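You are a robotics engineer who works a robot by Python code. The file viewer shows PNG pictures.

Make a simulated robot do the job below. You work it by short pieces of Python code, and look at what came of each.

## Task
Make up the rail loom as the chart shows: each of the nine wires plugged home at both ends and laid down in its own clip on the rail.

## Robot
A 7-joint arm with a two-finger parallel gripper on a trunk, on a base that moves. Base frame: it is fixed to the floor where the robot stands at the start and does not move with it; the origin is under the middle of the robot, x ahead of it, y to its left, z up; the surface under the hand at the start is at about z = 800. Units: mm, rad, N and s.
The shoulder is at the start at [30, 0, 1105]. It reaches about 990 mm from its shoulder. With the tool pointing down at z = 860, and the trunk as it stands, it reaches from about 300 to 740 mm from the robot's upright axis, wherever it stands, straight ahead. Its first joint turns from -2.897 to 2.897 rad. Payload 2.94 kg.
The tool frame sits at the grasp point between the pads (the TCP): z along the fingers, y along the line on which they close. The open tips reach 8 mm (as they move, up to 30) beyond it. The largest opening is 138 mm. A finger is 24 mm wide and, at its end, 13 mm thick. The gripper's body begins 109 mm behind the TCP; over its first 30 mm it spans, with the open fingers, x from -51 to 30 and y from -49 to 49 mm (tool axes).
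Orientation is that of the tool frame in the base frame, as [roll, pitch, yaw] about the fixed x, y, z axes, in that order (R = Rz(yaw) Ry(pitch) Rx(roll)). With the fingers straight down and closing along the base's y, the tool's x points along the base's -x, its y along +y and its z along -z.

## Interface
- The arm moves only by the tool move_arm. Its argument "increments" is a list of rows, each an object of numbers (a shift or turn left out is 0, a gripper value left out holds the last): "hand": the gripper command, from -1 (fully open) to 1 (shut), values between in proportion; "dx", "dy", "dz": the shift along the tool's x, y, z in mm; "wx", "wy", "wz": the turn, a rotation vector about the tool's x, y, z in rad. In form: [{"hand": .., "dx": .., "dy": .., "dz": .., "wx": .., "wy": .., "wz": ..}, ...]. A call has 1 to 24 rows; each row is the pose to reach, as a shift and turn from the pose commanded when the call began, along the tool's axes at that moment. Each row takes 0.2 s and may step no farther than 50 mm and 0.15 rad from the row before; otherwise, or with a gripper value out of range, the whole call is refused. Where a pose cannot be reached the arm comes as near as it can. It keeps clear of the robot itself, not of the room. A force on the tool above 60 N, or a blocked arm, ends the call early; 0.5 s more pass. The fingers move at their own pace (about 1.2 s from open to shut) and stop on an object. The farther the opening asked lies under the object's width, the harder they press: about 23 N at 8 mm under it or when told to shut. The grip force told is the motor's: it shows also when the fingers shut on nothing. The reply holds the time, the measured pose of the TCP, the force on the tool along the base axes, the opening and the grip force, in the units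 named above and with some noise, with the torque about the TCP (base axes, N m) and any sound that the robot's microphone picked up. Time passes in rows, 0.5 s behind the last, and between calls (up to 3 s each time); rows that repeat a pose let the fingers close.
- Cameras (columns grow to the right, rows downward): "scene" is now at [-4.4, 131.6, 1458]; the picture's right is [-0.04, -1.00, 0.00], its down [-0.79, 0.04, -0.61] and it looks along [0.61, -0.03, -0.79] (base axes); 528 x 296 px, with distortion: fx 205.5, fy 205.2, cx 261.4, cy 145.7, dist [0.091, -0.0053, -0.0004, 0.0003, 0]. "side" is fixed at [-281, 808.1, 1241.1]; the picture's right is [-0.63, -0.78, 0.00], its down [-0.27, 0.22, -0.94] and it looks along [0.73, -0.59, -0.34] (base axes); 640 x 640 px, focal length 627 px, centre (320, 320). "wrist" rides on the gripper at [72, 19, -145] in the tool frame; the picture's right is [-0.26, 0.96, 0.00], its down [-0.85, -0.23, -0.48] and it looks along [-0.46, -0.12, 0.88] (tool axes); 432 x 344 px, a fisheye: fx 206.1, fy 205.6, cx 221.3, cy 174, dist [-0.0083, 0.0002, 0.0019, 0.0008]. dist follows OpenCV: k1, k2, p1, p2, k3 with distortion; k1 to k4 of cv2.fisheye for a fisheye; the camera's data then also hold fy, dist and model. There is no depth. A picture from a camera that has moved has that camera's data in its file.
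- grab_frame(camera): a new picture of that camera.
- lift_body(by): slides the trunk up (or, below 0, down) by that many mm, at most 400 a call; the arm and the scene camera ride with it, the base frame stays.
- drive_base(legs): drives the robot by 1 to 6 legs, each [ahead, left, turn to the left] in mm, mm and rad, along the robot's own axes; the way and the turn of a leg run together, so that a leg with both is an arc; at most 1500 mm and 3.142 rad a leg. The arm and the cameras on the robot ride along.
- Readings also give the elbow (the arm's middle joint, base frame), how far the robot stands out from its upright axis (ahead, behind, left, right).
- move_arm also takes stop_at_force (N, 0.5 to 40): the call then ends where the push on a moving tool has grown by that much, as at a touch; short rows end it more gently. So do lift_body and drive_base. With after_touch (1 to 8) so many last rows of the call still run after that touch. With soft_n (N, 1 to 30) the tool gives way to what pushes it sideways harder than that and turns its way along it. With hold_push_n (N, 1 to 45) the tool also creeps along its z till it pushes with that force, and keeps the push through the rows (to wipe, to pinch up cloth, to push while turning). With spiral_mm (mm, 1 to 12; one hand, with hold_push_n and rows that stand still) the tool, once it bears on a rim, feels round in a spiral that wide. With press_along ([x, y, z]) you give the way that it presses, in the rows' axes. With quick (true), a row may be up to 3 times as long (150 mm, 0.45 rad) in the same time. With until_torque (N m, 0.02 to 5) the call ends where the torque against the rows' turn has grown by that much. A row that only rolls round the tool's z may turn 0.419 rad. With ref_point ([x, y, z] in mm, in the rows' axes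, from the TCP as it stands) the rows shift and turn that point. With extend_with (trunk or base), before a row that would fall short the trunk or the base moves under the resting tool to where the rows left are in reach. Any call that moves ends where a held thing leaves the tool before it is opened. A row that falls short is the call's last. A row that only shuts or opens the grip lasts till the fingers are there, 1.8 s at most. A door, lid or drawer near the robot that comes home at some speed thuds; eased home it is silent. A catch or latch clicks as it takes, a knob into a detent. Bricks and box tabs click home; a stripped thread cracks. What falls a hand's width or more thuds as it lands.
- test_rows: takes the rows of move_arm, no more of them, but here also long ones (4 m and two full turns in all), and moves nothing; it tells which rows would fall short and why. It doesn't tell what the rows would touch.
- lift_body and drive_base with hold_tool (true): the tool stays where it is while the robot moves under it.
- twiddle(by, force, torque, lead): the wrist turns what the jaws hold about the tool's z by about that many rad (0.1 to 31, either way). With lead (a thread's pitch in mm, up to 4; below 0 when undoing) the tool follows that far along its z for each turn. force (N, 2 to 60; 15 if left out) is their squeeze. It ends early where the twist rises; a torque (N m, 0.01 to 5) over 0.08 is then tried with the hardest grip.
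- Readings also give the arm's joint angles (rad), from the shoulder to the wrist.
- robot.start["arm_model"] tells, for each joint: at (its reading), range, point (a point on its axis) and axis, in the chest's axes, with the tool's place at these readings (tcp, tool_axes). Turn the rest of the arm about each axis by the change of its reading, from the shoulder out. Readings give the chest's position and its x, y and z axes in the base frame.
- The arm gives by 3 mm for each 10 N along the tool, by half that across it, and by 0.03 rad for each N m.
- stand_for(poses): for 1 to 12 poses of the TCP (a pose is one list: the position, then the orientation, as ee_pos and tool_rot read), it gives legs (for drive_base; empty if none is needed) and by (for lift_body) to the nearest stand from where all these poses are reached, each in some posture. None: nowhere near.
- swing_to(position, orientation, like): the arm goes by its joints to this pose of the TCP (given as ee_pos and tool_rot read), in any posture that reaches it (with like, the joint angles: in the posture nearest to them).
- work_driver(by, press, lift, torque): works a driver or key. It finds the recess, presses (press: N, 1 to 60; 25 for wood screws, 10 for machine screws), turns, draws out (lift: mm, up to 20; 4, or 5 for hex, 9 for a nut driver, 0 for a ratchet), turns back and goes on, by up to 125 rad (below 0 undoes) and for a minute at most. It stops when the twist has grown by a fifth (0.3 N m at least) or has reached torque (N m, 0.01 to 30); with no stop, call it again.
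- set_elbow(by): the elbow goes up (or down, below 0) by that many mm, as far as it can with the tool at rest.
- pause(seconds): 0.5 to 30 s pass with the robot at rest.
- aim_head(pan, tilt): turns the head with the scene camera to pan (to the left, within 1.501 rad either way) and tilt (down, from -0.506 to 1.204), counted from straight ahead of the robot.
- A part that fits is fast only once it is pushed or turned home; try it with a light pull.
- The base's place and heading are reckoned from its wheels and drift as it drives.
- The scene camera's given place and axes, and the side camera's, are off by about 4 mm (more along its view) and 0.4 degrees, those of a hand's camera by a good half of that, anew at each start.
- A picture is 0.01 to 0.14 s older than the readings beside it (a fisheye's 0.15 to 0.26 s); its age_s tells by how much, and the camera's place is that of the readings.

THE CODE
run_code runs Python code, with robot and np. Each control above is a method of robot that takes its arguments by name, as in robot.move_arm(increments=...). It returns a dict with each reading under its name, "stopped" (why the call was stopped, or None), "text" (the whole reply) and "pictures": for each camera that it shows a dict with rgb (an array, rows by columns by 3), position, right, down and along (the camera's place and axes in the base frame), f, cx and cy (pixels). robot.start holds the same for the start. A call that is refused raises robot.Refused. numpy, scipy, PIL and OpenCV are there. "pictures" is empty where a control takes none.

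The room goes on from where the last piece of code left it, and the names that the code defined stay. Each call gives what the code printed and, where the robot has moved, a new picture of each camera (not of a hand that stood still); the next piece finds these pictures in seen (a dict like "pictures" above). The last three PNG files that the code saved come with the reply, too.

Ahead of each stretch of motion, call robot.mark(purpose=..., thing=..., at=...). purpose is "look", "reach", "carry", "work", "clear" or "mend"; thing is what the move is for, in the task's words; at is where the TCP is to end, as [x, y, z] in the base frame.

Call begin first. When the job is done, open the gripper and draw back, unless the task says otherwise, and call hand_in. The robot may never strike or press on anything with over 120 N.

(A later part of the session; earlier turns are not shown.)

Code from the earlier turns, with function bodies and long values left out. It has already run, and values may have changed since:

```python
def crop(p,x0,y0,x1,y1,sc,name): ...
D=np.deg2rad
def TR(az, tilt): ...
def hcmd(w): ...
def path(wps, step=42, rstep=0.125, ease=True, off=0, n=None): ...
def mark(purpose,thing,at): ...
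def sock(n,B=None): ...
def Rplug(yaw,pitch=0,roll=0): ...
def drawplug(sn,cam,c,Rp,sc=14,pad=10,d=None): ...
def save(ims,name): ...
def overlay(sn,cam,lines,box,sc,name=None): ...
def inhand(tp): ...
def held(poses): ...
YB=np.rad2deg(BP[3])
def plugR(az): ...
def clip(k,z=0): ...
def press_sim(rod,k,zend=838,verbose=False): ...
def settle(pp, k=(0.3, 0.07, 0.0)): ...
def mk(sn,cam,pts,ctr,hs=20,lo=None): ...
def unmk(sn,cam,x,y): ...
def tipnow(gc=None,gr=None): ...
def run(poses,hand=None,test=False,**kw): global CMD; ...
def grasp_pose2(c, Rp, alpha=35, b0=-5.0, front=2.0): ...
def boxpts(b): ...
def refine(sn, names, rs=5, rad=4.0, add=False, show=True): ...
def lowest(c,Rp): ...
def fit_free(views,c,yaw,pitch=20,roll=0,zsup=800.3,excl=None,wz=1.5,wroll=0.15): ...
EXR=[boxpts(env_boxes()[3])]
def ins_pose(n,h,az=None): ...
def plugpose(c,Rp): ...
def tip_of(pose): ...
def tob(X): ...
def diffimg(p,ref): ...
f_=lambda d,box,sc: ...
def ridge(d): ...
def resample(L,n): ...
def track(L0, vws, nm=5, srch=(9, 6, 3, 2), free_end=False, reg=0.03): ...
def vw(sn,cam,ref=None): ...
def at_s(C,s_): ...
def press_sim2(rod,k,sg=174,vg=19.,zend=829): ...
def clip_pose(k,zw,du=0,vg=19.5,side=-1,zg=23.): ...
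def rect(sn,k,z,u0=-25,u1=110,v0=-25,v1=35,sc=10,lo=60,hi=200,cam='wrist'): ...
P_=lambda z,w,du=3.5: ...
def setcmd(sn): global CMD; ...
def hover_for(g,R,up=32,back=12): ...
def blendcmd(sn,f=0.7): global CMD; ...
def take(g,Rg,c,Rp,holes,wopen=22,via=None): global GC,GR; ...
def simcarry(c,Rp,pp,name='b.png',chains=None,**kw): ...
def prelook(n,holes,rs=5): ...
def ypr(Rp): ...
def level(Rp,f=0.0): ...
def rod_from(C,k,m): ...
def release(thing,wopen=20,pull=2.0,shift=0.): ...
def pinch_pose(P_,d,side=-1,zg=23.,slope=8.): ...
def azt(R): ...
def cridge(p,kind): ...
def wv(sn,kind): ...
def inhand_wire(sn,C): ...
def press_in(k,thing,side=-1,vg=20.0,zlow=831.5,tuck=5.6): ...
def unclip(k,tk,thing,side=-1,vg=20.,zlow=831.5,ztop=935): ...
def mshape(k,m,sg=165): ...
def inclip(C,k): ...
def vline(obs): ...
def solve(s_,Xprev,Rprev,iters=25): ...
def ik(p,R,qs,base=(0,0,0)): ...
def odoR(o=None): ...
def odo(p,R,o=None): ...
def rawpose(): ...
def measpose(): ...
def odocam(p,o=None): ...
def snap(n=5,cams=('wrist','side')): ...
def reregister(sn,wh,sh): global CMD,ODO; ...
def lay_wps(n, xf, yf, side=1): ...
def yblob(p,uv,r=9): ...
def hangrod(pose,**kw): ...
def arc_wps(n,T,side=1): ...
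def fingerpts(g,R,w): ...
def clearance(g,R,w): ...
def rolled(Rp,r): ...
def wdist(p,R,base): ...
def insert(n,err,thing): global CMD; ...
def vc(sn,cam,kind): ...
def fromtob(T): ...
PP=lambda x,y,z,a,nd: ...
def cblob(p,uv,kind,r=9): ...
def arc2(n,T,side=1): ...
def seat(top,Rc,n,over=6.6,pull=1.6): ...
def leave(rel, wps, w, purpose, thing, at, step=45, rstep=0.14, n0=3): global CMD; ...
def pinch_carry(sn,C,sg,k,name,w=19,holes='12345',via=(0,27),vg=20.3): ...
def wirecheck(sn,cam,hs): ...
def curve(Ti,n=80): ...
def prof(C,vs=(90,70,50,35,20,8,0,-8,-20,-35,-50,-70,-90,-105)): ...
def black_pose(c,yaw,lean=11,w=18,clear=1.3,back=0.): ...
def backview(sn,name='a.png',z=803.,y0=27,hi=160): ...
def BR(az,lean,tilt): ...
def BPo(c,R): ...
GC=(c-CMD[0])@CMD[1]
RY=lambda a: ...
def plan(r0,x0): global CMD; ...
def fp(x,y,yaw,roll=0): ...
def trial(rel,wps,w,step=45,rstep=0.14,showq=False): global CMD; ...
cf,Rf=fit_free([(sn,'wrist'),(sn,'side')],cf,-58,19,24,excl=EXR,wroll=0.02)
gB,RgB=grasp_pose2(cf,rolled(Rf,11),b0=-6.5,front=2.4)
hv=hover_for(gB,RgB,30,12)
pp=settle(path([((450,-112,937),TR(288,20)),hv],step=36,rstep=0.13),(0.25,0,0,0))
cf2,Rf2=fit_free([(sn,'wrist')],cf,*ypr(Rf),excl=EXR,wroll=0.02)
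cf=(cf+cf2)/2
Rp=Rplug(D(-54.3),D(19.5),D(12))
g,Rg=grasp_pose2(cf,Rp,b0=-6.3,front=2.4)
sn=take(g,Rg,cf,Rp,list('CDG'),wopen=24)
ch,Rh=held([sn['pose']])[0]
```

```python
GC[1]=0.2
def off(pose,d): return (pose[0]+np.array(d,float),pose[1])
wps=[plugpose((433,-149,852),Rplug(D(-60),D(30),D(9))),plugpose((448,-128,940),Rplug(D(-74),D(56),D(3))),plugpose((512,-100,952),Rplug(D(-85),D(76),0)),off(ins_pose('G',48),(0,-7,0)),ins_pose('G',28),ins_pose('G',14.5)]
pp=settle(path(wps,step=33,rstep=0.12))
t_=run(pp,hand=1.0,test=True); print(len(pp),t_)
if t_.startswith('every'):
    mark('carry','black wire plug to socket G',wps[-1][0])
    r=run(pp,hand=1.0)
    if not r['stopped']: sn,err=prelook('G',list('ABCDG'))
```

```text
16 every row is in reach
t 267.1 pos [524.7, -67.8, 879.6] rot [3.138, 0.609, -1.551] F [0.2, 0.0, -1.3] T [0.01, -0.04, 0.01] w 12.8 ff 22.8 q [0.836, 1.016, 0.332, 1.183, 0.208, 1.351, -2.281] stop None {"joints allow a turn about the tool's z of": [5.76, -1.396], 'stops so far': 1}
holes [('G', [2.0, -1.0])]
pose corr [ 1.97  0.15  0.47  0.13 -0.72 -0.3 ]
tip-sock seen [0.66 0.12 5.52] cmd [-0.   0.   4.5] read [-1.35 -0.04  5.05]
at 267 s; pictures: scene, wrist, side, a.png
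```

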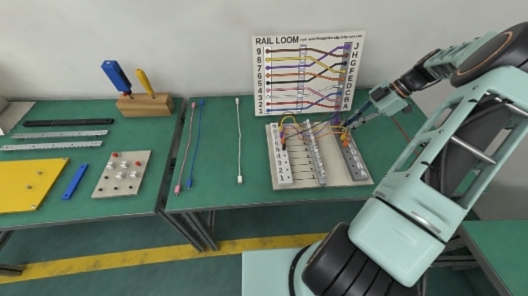

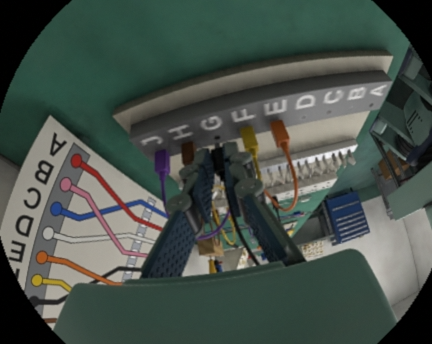

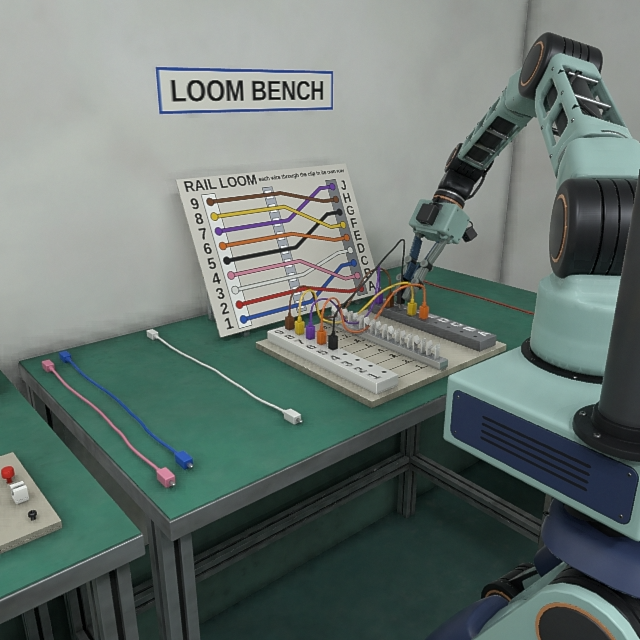

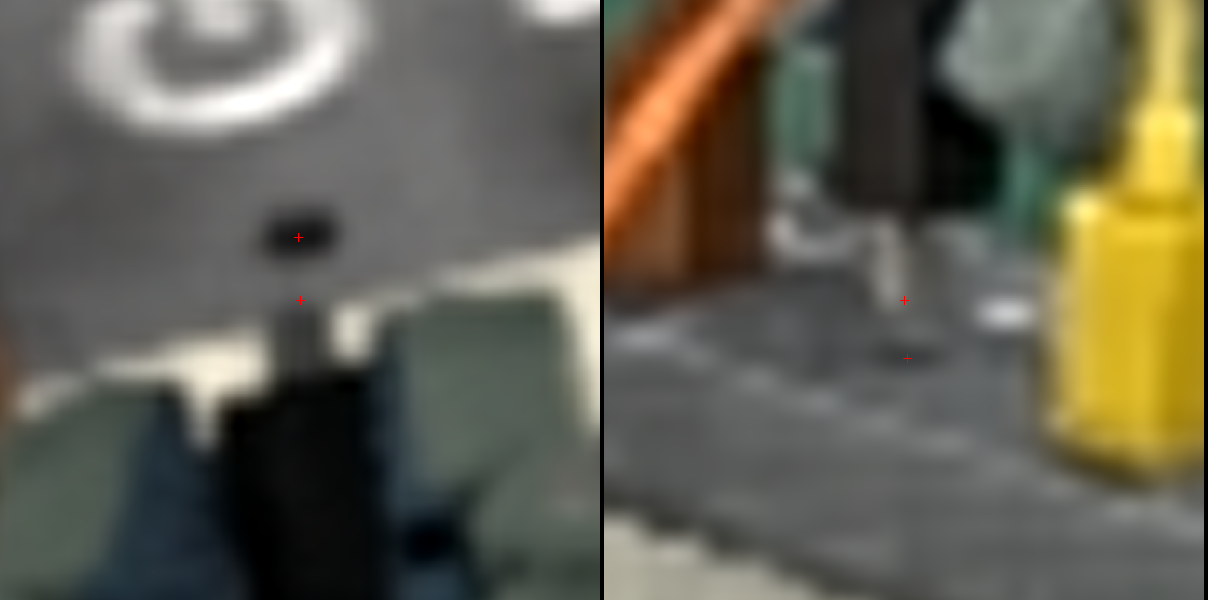

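```python
sn=snap(10); refine(sn,list('G'))
ch,Rh=held([sn['pose']])[0]; print(tip_of(sn['pose'])-sock('G'))
save([drawplug(sn,'wrist',ch,Rh,pad=10),drawplug(sn,'side',ch,Rh,pad=9),drawplug(sn,'side',sock('F')+[0,0,11.4],plugR(-90+YB),pad=9)],'a.png')
```

```text
holes [('G', [1.9, -1.0])]
pose corr [ 1.95  0.15  0.47  0.13 -0.71 -0.3 ]
[0.64 0.12 5.52]
at 267 s; pictures: a.png
```

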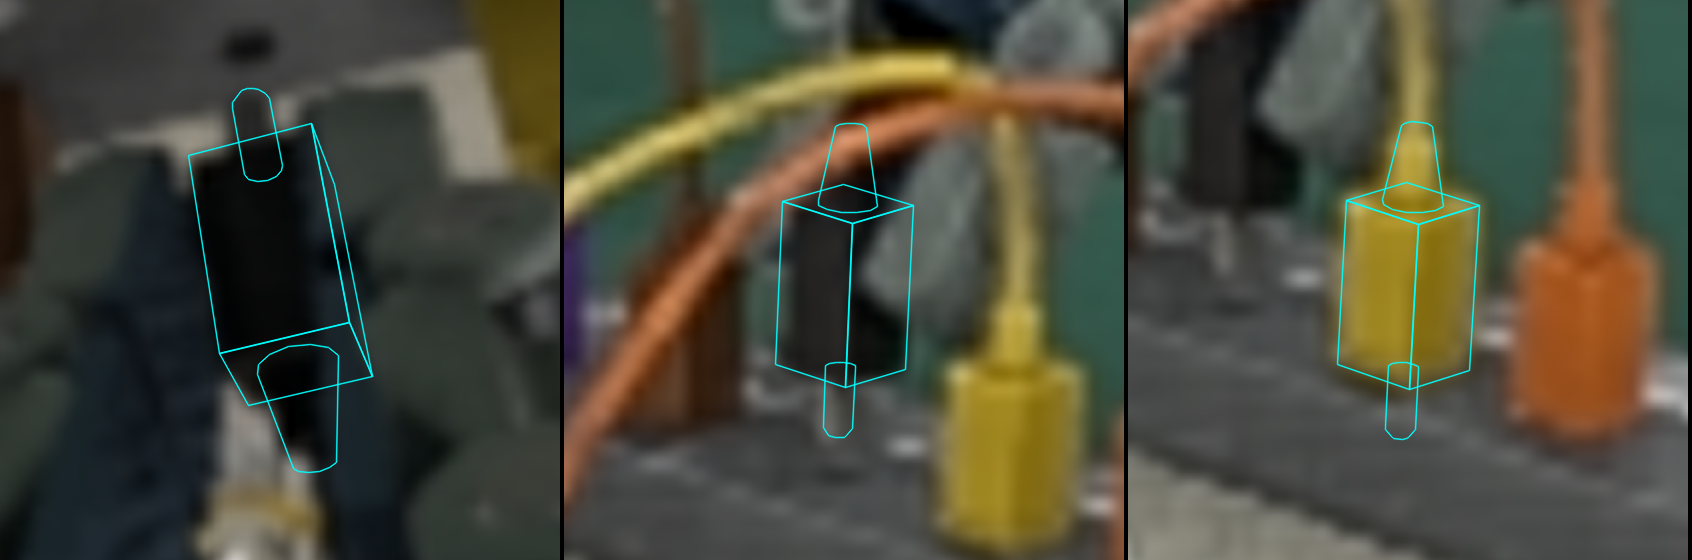

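```python
err=tip_of(sn['pose'])-sock('G')+np.array([0.1,-0.5,0.3])
top,Rc,ok=insert('G',err,'black wire plug into socket G')
if ok: print(seat(top,Rc,'G'))
sn=snap(8,cams=('wrist','side','scene'))
crop(sn['side'],300,215,460,365,6,'a.png'); crop(sn['scene'],265,90,375,190,9,'b.png')
```

```text
t 268.3 pos [523.9, -67.4, 872.4] rot [-3.138, 0.612, -1.548] F [1.5, 0.1, 4.3] T [0.06, -0.08, -0.07] w 12.8 ff 22.9 q [0.84, 1.028, 0.332, 1.189, 0.208, 1.335, -2.29] stop None {"joints allow a turn about the tool's z of": [5.76, -1.396], 'stops so far': 1}
depth (read) 1.4
t 269.4 pos [524.3, -68.7, 865.0] rot [-3.138, 0.618, -1.547] F [0.9, -0.9, 17.4] T [0.22, 0.04, -0.01] w 12.8 ff 22.7 q [0.84, 1.045, 0.332, 1.178, 0.208, 1.332, -2.295] stop None {"joints allow a turn about the tool's z of": [5.76, -1.222], 'heard': 'snap', 'stops so far': 1}
t 270.4 pos [524.3, -68.4, 865.2] rot [-3.139, 0.609, -1.55] F [3.4, -0.6, -2.1] T [-0.03, -0.13, -0.04] w 12.8 ff 23.8 q [0.84, 1.035, 0.332, 1.19, 0.204, 1.323, -2.292] stop None {'mean force': [2.83, -0.01, -1.36], "joints allow a turn about the tool's z of": [5.76, -1.222], 'stops so far': 1}
zs -9.118000000000002
True
at 270 s; pictures: scene, wrist, side, a.png, b.png
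```

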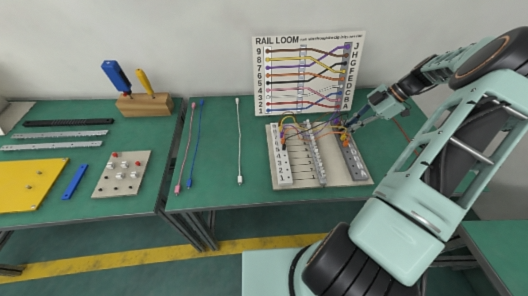

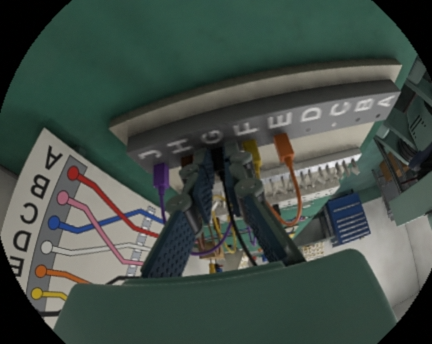

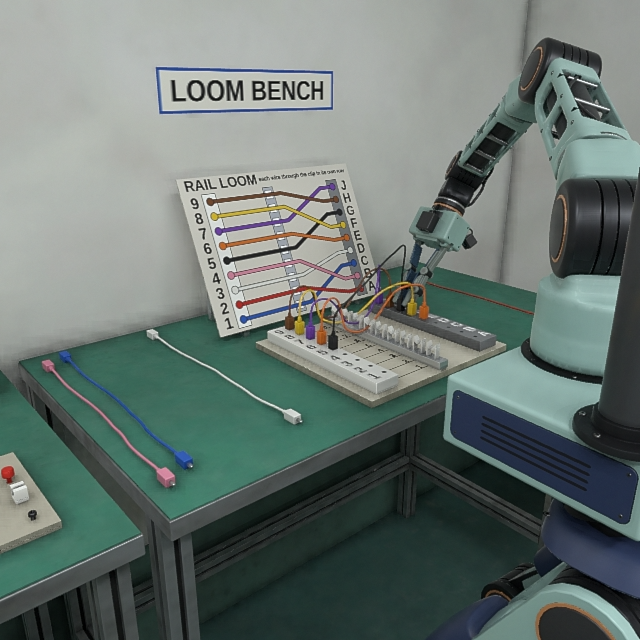

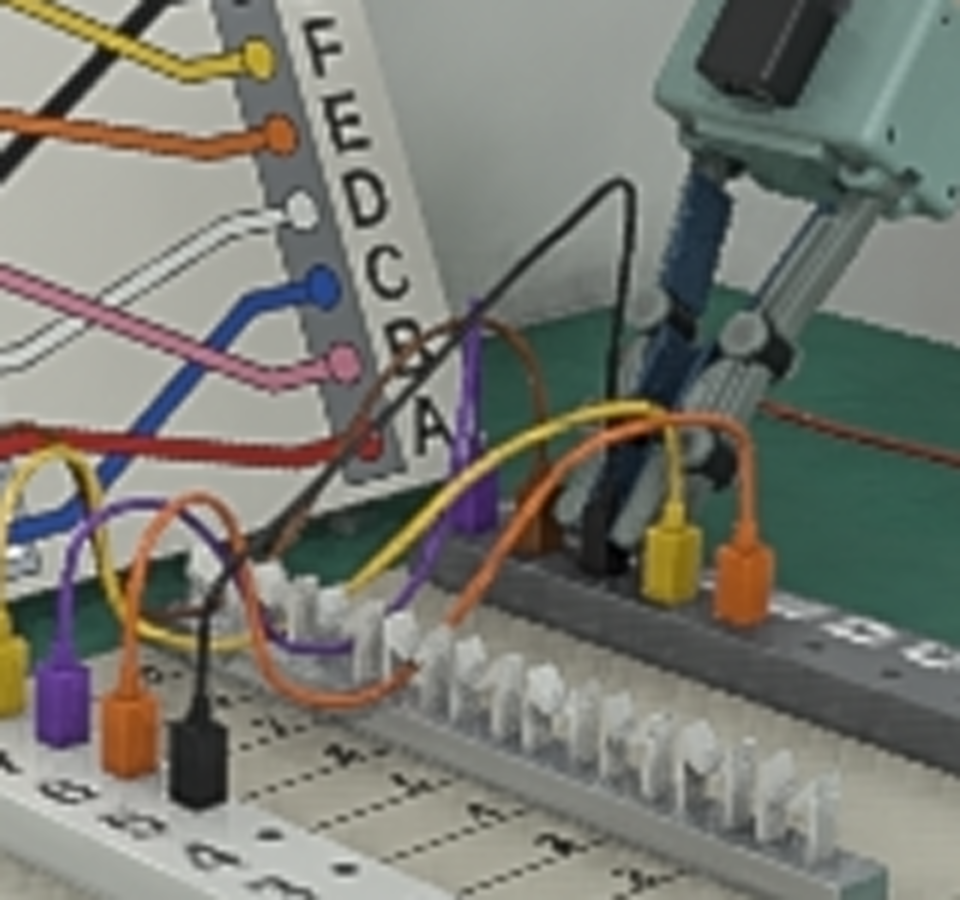

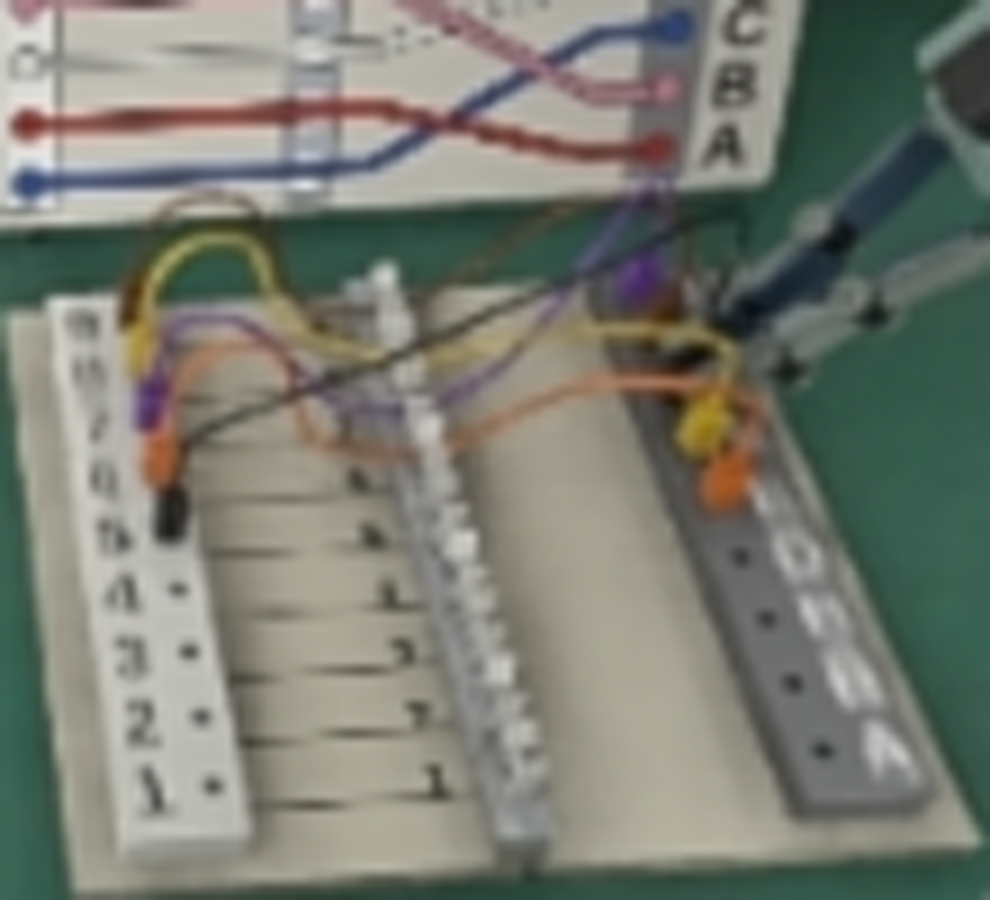

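```python
L=curve([(120,114.8,855),(120,113,875),(121,100,897),(128,60,925),(137,10,958),(146,-35,985),(156,-70,992),(168,-100,965),(177,-112,915),(180,-114.8,875),(180,-114.8,855)])
vs=[vw(sn,'side'),vw(sn,'scene'),wv(sn,'black')]
Cb=track(L,vs,nm=6,srch=(10,7,5,3,2)); Cb=track(Cb,vs,nm=10,srch=(3,2,2))
save([overlay(sn,'side',[Cb],(300,225,440,360),5),overlay(sn,'scene',[Cb],(265,95,365,170),7),overlay(sn,'wrist',[Cb],(190,140,290,290),4)],'a.png')
for s_ in (20,50,100,140,150,160,170,180,200,250,300,350): P,d=at_s(Cb,s_); print(s_,tob(P),d)
```

```text
length 412 top 976, med res 0.11
length 416 top 978, med res 0.11
20 [116.53 120.12 873.9 ] [-0.2   0.11  0.97]
50 [110.6  113.07 901.65] [-0.13 -0.62  0.77]
100 [108.34  71.09 928.04] [ 0.01 -0.87  0.5 ]
140 [108.46  37.33 949.49] [ 0.06 -0.85  0.53]
150 [108.93  28.82 954.71] [ 0.08 -0.86  0.51]
160 [109.57  20.19 959.72] [ 0.09 -0.87  0.49]
170 [110.36  11.4  964.42] [ 0.11 -0.89  0.45]
180 [111.39   2.41 968.67] [ 0.14 -0.91  0.4 ]
200 [115.06 -16.14 975.09] [ 0.29 -0.93  0.24]
250 [138.44 -59.74 976.64] [ 0.5  -0.85 -0.17]
300 [ 153.82 -103.71  959.29] [ 0.33 -0.79 -0.52]
350 [ 172.63 -122.65  919.54] [ 0.26  0.05 -0.96]
at 270 s; pictures: a.png
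```

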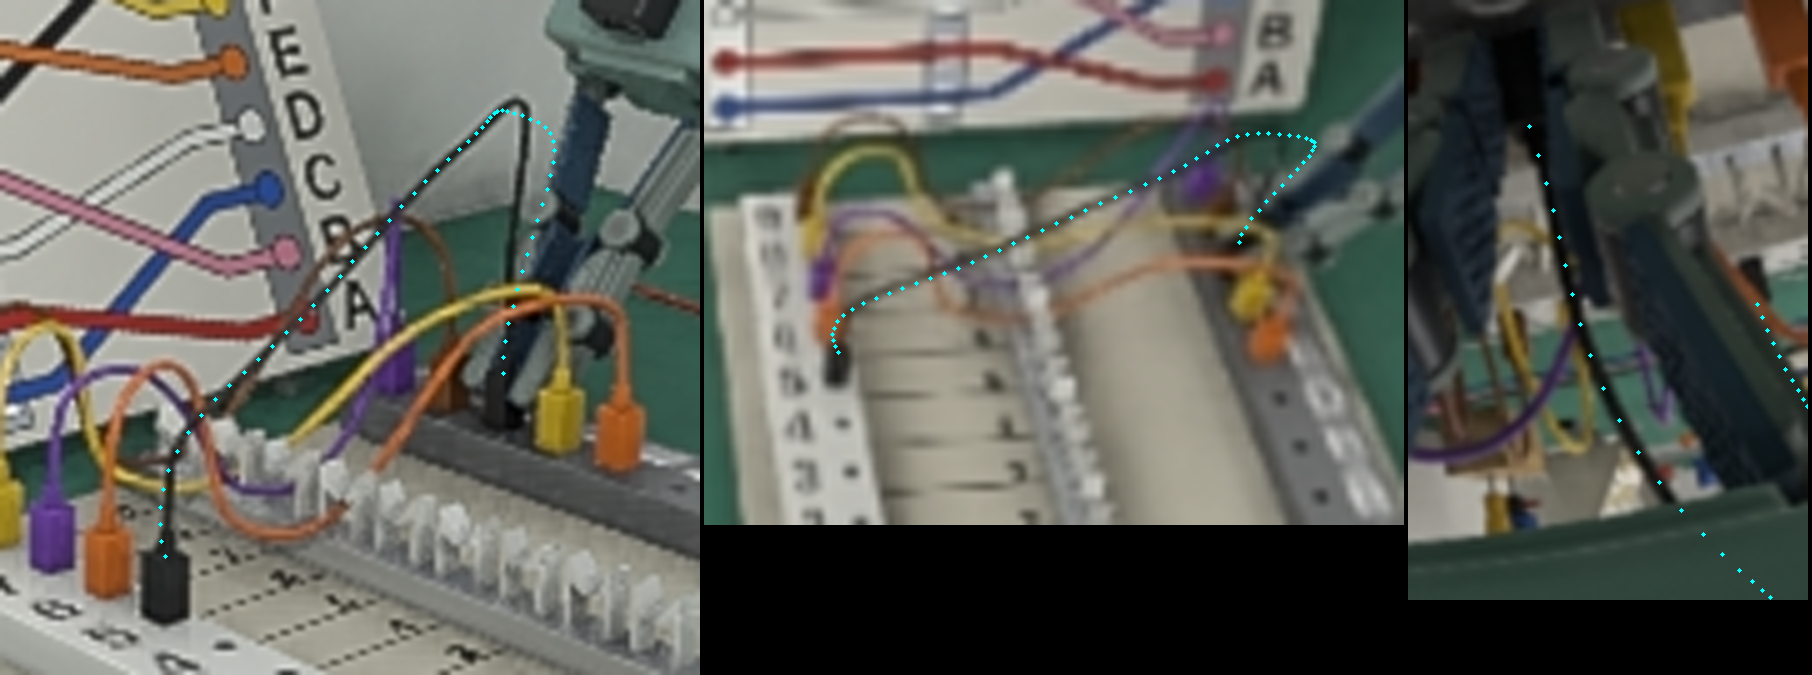

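```python
L=curve([(120,114.8,855),(119,114,875),(114,104,900),(109,70,928),(109,25,958),(116,-15,980),(135,-52,990),(156,-85,968),(174,-108,915),(180,-114,875),(180,-114.8,855)])
vs=[vc(sn,'side','black'),vc(sn,'scene','black'),wv(sn,'black')]
Cb=track(L,vs,nm=6,srch=(6,5,3,2)); Cb=track(Cb,vs,nm=10,srch=(3,2,2))
save([overlay(sn,'side',[Cb],(300,225,440,360),5),overlay(sn,'scene',[Cb],(265,95,365,170),7),overlay(sn,'wrist',[Cb],(190,140,290,290),4)],'a.png')
for s_ in (20,50,100,140,150,160,170,180,200,250,300,350): P,d=at_s(Cb,s_); print(s_,tob(P),d)
SG=155
P,d=at_s(Cb,SG); gp,Rp_=pinch_pose(P,d); hvp=(gp-Rp_[:,2]*25,Rp_); print(gp,hvp[0])
rel=release('black wire plug in G',18.5,pull=1.2,shift=0.3)
wps=[((518,-95,975),TR(-89,-26)),((492,-40,1048),TR(-88,0)),((458,75,1030),TR(-86,26)),hvp]
rows=trial(rel,wps,22)
print('clearance',min(np.min(np.linalg.norm(fingerpts(p,R,22)[:,None]-Cb[None],axis=2)) for p,R,_ in rows[5:]))
```

```text
length 400 top 980, med res 0.12
length 402 top 979, med res 0.07
20 [116.87 116.36 874.69] [-0.14  0.07  0.99]
50 [111.66 110.24 902.85] [-0.17 -0.62  0.77]
100 [107.49  69.34 930.83] [-0.02 -0.81  0.59]
140 [107.89  35.6  951.86] [ 0.21 -0.91  0.35]
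150 [110.57  26.4  954.7 ] [ 0.36 -0.91  0.22]
160 [114.54  17.39 956.43] [ 0.46 -0.88  0.13]
170 [119.12   8.58 957.58] [ 0.48 -0.87  0.11]
180 [123.48  -0.34 958.82] [ 0.42 -0.9   0.15]
200 [128.63 -18.89 963.85] [ 0.14 -0.92  0.36]
250 [137.26 -64.87 978.43] [ 0.45 -0.89 -0.1 ]
300 [160.18 -98.29 952.19] [ 0.42 -0.38 -0.82]
350 [ 176.08 -111.74  906.99] [ 0.15 -0.22 -0.97]
[452.88  91.15 977.57] [ 449.62   98.07 1001.37]
20 every row is in reach
clearance 21.667006536874574
at 270 s; pictures: scene, wrist, side, a.png
```

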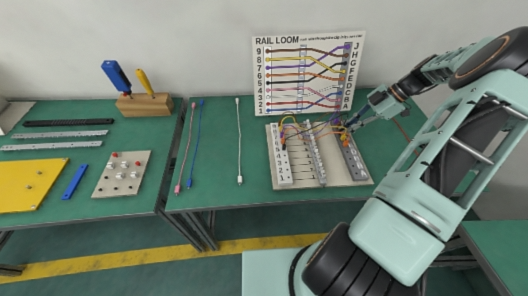

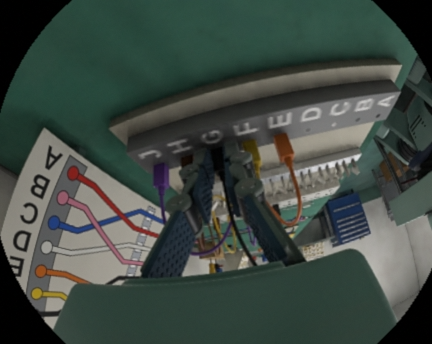

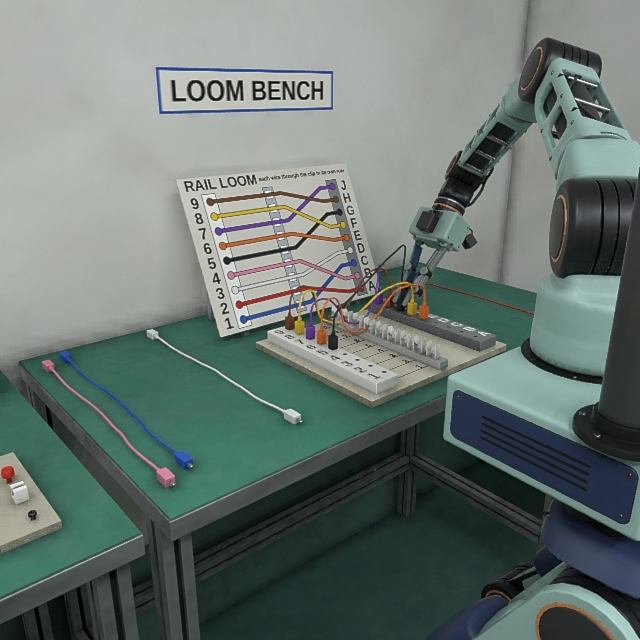

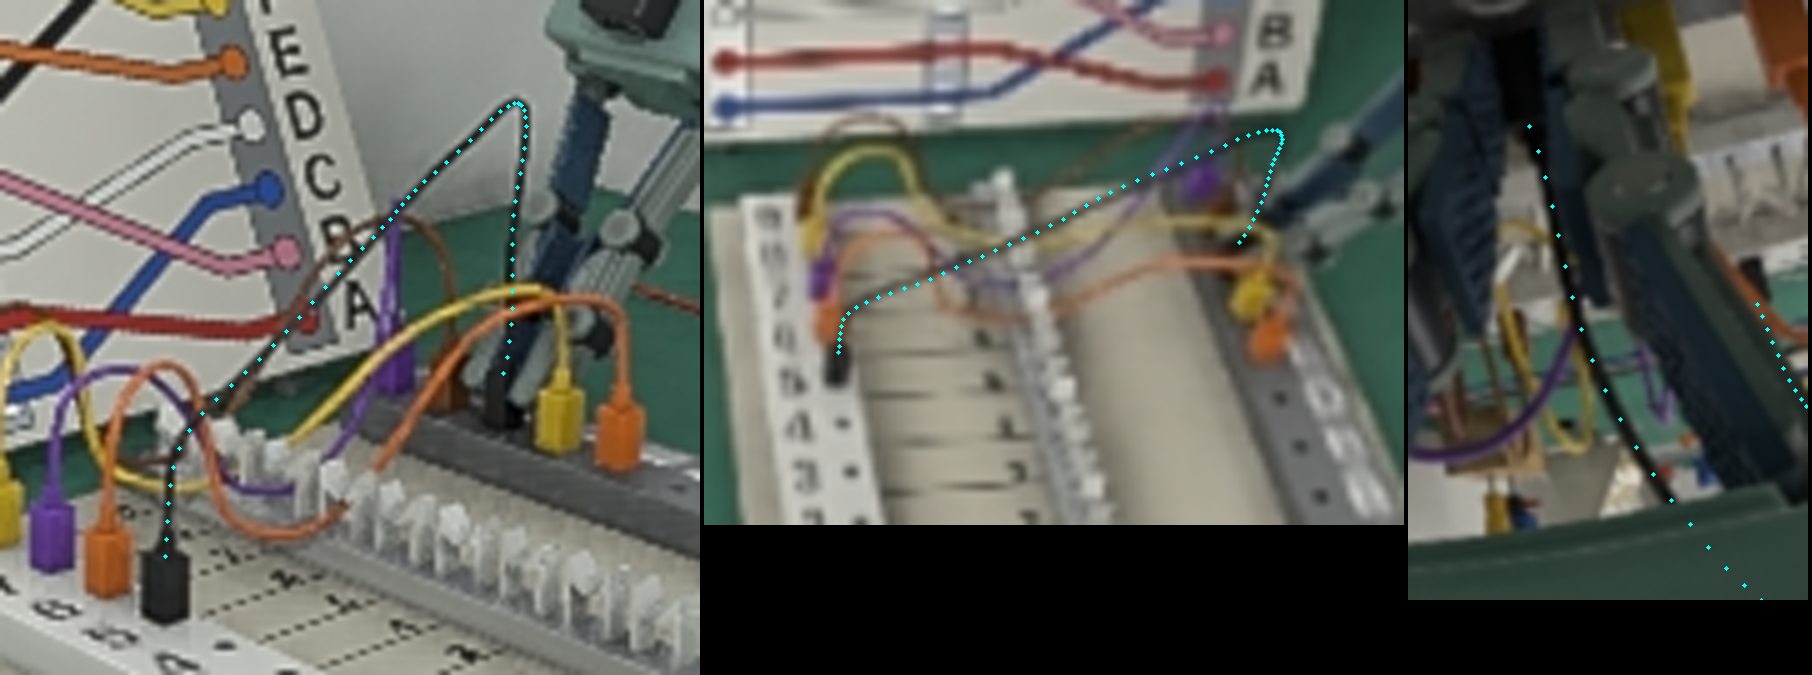

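```python
Cb=track(L,vs,nm=4,srch=(6,5,3,2),reg=0.15)
for s_ in (100,140,155,170,200): P,d=at_s(Cb,s_); print(s_,tob(P),d)
P=fromtob([(111,24,956.5)])[0]; d=np.array([0.14,-0.9,0.41]); d/=np.linalg.norm(d)
gp,Rp_=pinch_pose(P,d); hvp=(gp-Rp_[:,2]*28,Rp_); print(gp,hvp[0])
rel=release('black wire plug in G',18.5,pull=1.2,shift=0.3)
wps=[((518,-95,975),TR(-89,-26)),((492,-40,1048),TR(-88,0)),((458,70,1032),TR(-85,24)),hvp]
ok=leave(rel,wps,22,'reach','black wire, near its middle',gp)
if ok:
    sn=snap(8,cams=('wrist','side','scene')); refine(sn,list('ABCD'))
    vs=[vc(sn,'side','black'),vc(sn,'scene','black'),wv(sn,'black')]
    Cb2=track(Cb,vs,nm=6,srch=(8,6,4,3,2))
    save([overlay(sn,'side',[Cb2],(300,225,440,360),5),overlay(sn,'wrist',[Cb2],(130,90,330,290),3)],'a.png')
    for s_ in (100,140,155,170,200): P,d=at_s(Cb2,s_); print(s_,tob(P),d)
```

```text
length 402 top 983, med res 0.16
100 [106.89  66.86 933.61] [ 0.02 -0.83  0.56]
140 [108.32  32.84 954.56] [ 0.07 -0.88  0.47]
155 [109.12  19.42 961.22] [ 0.08 -0.91  0.42]
170 [110.16   5.67 967.11] [ 0.11 -0.92  0.37]
200 [115.43 -22.02 977.24] [ 0.3 -0.9  0.3]
[452.51  99.01 975.96] [450.22 113.77 999.64]
19 every row is in reach
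t 272.7 pos [510.0, -89.3, 997.3] rot [3.141, 0.35, -1.549] F [0.2, 0.7, -0.5] T [0.01, -0.01, 0.01] w 21.8 ff 0.0 q [0.798, 0.707, 0.297, 1.286, 0.103, 1.365, -2.176] stop None {"joints allow a turn about the tool's z of": [5.585, -1.396], 'stops so far': 1}
t 274.9 pos [448.2, 117.2, 998.7] rot [3.139, -0.564, -1.414] F [-0.7, 0.0, -0.8] T [0.04, 0.04, 0.03] w 21.8 ff 0.0 q [0.031, 0.276, 0.319, 2.054, -0.763, 1.054, -0.981] stop None {'mean force': [0.02, 0.37, -0.2], "joints allow a turn about the tool's z of": [4.189, -2.094], 'stops so far': 1}
holes [('A', [1.2, 0.4]), ('B', [1.2, 0.4]), ('C', [1.2, 0.3]), ('D', [1.0, 0.4])]
pose corr [ 1.26 -0.7  -0.06 -0.81 -1.9   1.69]
length 396 top 981, med res 0.13
100 [116.15  57.82 928.32] [-0.08 -0.83  0.56]
140 [113.19  25.96 952.3 ] [-0.01 -0.81  0.59]
155 [112.96  13.52 960.66] [ 0.02 -0.85  0.52]
170 [113.46   0.31 967.74] [ 0.09 -0.9   0.42]
200 [118.4  -27.47 977.66] [ 0.3  -0.92  0.24]
at 275 s; pictures: scene, wrist, side, a.png
```

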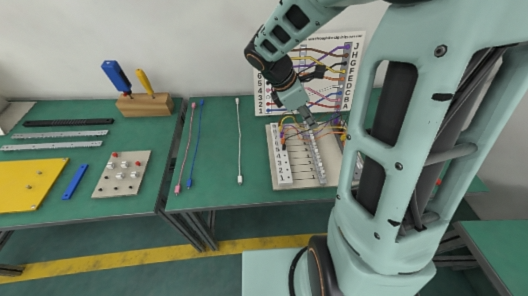

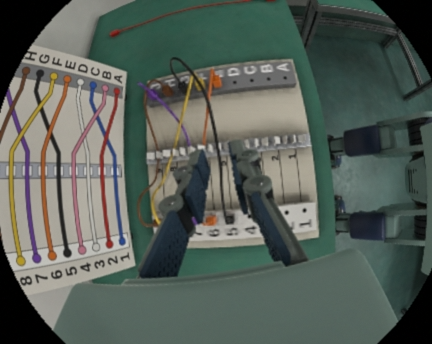

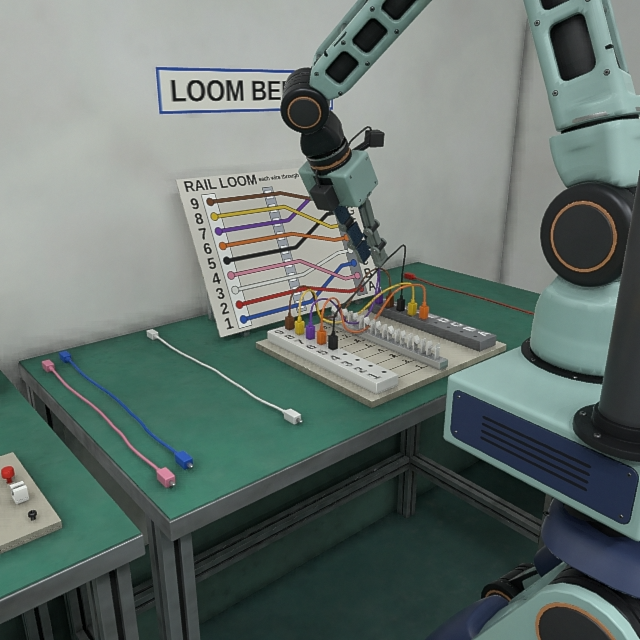

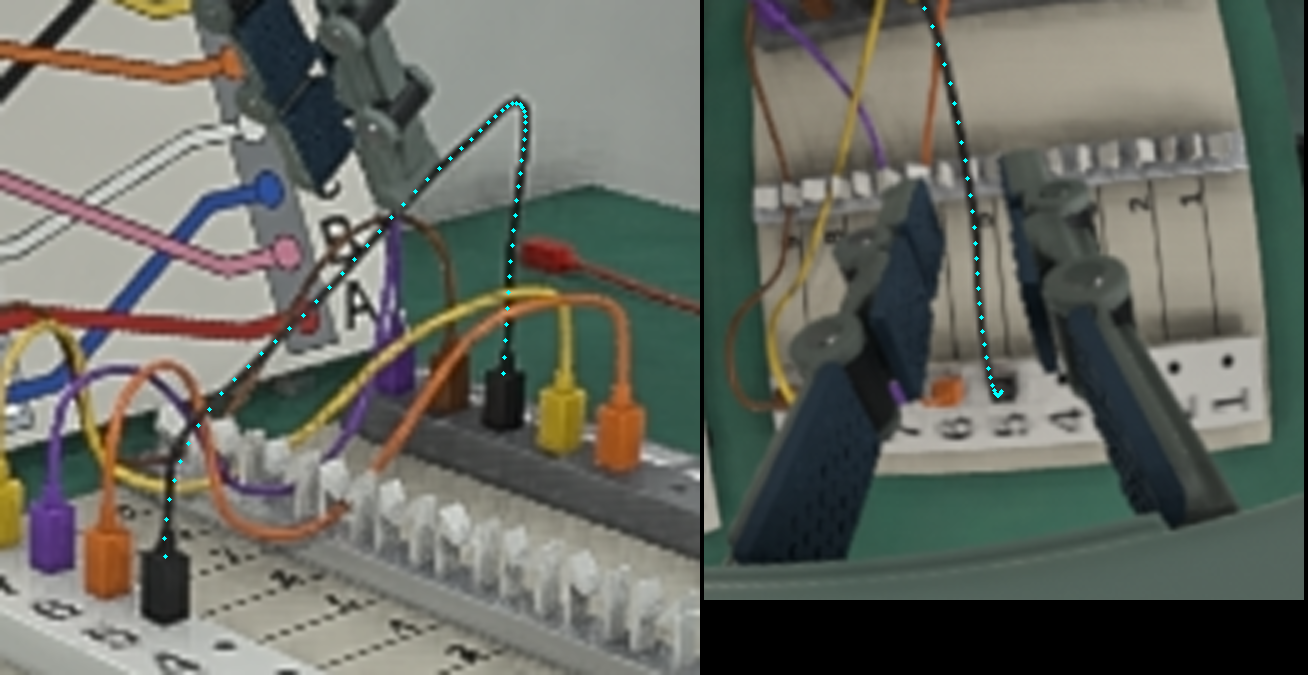

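```python
sn=pinch_carry(sn,Cb2,154,5,'black',w=22,holes='1234ABCD',via=(-4,22))
crop(sn['side'],300,235,460,365,6,'b.png'); crop(sn['wrist'],120,0,330,200,5,'c.png')
```

```text
t 276.8 pos [453.9, 94.8, 978.6] rot [3.136, -0.685, -1.543] F [0.4, 0.3, -0.1] T [0.01, -0.01, 0.0] w 2.6 ff 23.4 q [-0.026, 0.403, 0.264, 2.004, -0.86, 1.147, -0.784] stop None {"joints allow a turn about the tool's z of": [5.411, -2.269], 'stops so far': 1}
t 279.4 pos [463.4, 86.2, 881.4] rot [3.14, 0.001, -1.55] F [0.2, 0.0, -0.2] T [0.01, 0.04, 0.01] w 2.6 ff 23.1 q [0.45, 0.499, 0.339, 2.0, -0.255, 0.684, -1.545] stop None {"joints allow a turn about the tool's z of": [5.585, -2.094], 'stops so far': 1}
holes [('1', [0.3, 0.1]), ('3', [0.4, -0.1]), ('4', [0.3, 0.2])]
pose corr [ 0.34 -0.13 -0.14 -0.16  0.19 -0.46]
pose-cmd [-1.14  0.39  0.26]
at 279 s; pictures: scene, wrist, side, a.png, b.png, c.png
```

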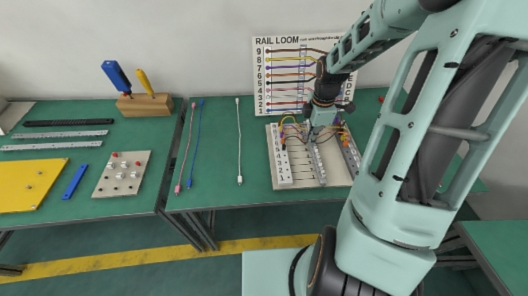

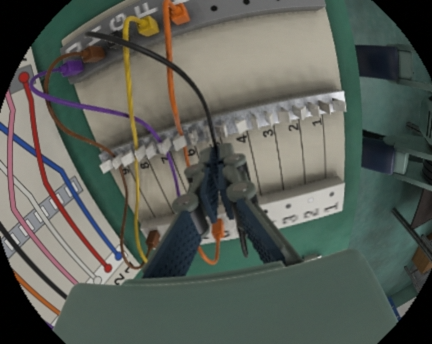

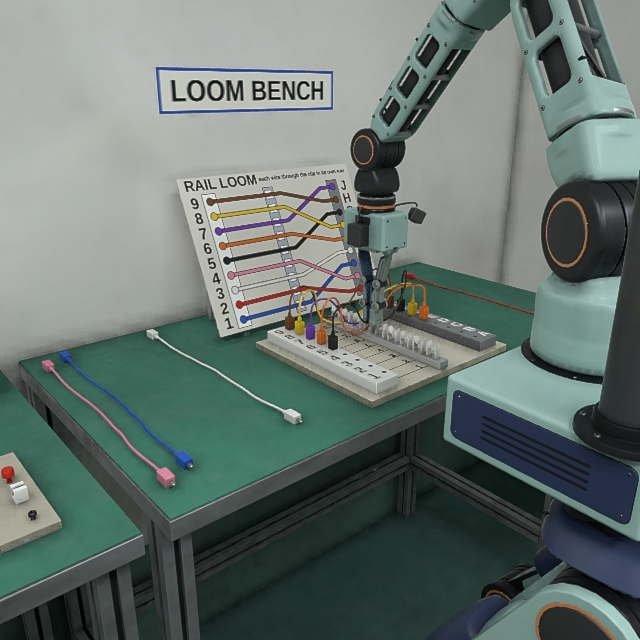

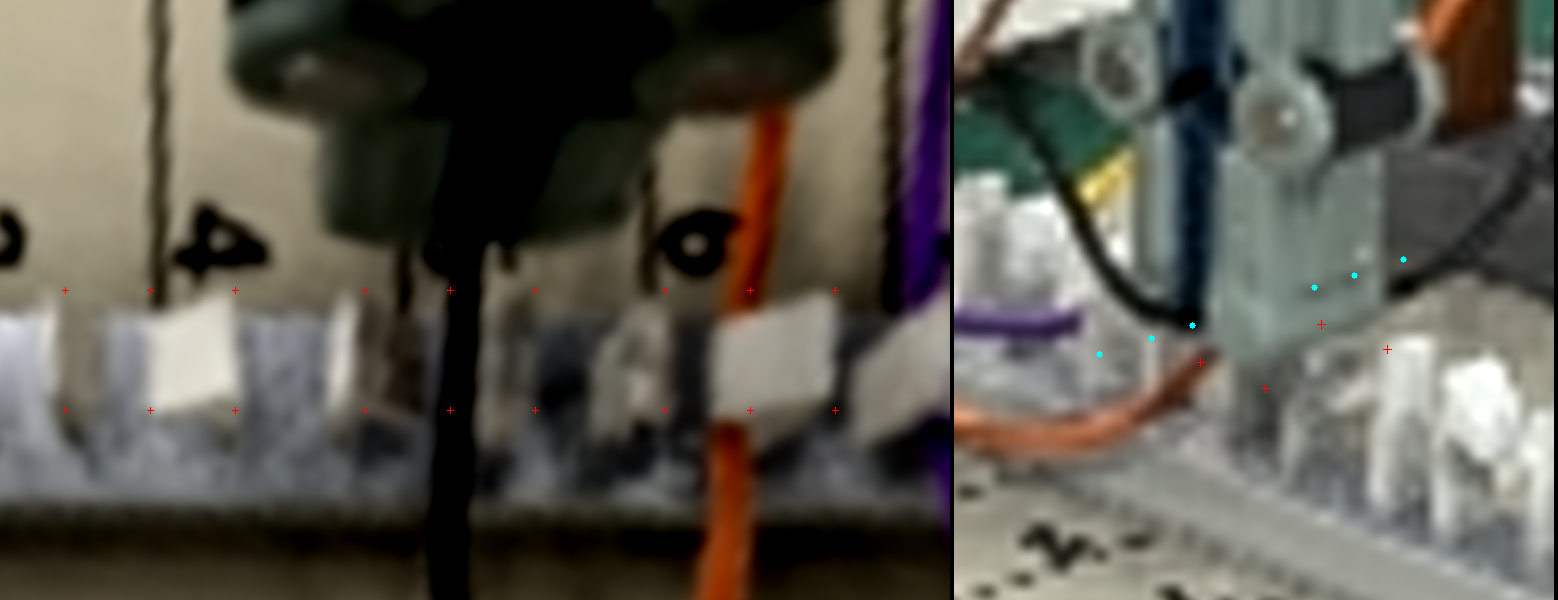

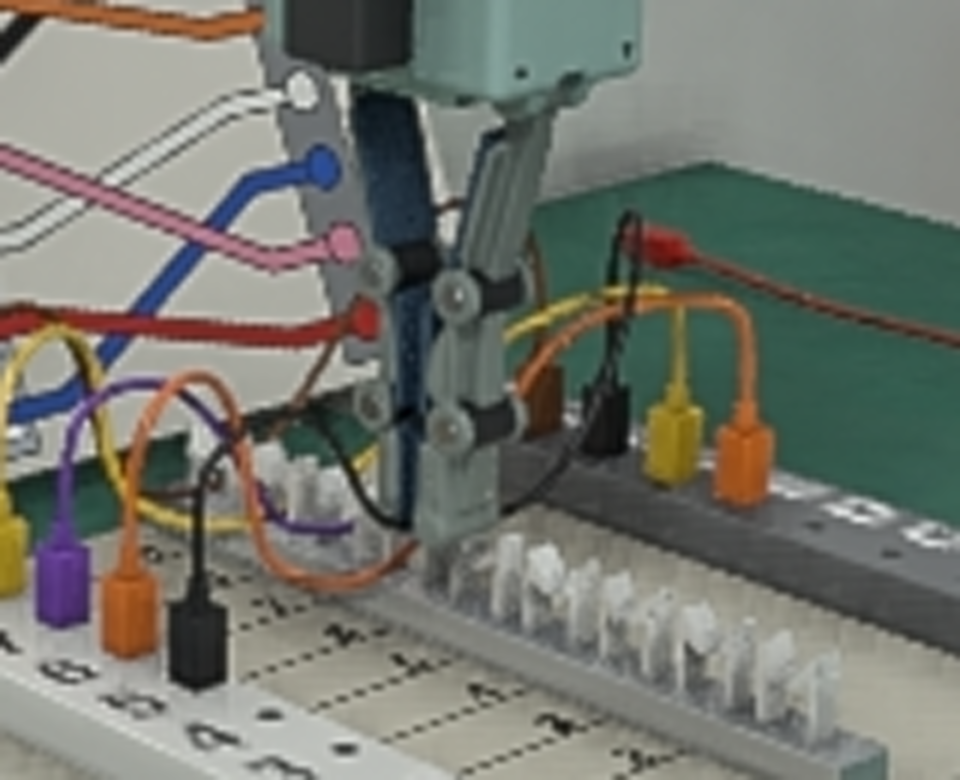

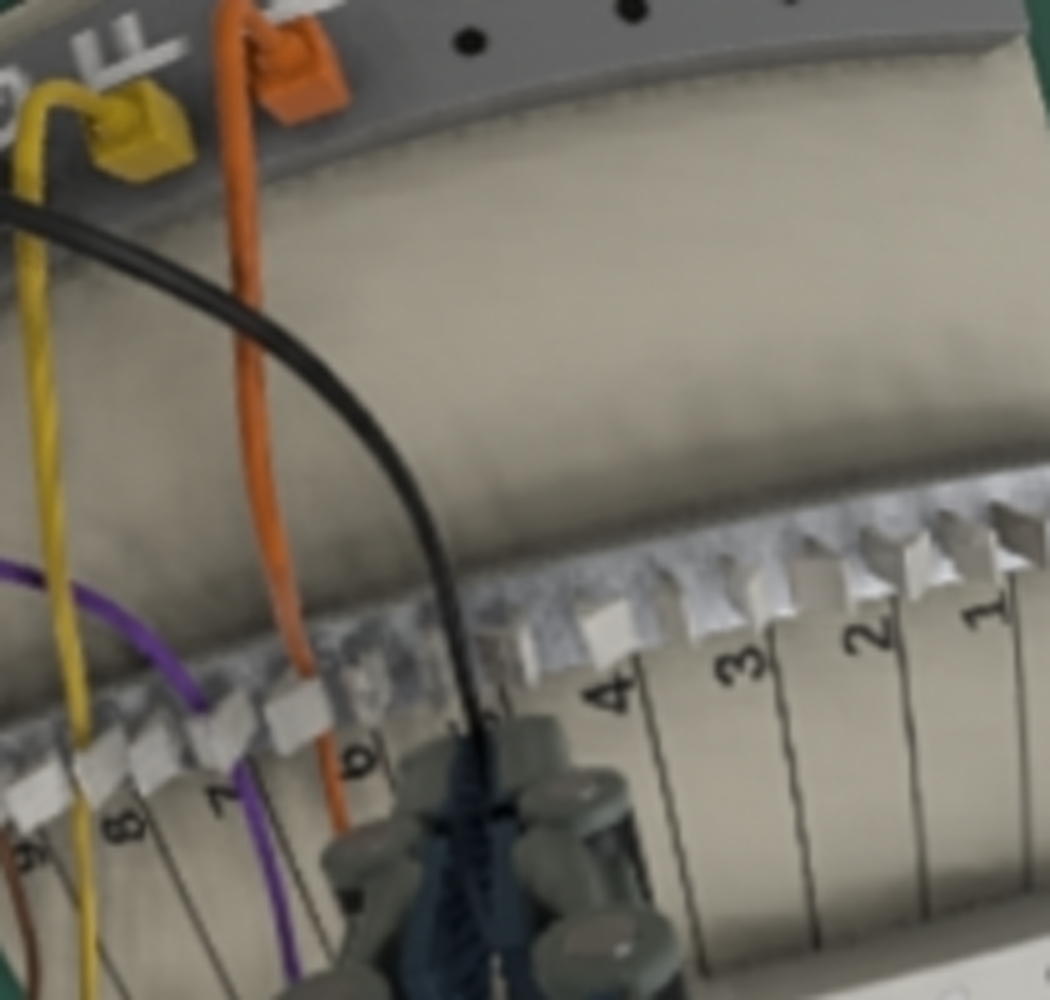

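```python
blendcmd(sn,0.9)
sn,tk=press_in(5,'black wire into clip 5',zlow=831.5,tuck=5.8)
refine(sn,list('1234'),rs=4,rad=3)
save([rect(sn,5,840,u0=-45,u1=50),wirecheck(sn,'side',30)],'a.png')
```

```text
t 282.0 pos [456.2, 85.6, 856.5] rot [3.14, 0.001, -1.55] F [-0.8, -0.3, 0.7] T [-0.02, 0.02, 0.04] w 2.6 ff 23.1 q [0.438, 0.539, 0.316, 2.035, -0.283, 0.609, -1.524] stop None {'mean force': [0.02, 0.2, 0.44], "joints allow a turn about the tool's z of": [5.76, -2.094], 'stops so far': 1}
holes [('1', [0.9, 1.5]), ('3', [0.9, 1.4])]
pose corr [ 0.66 -1.16 -1.26 -1.11 -1.18  0.57]
at 282 s; pictures: scene, wrist, side, a.png
```

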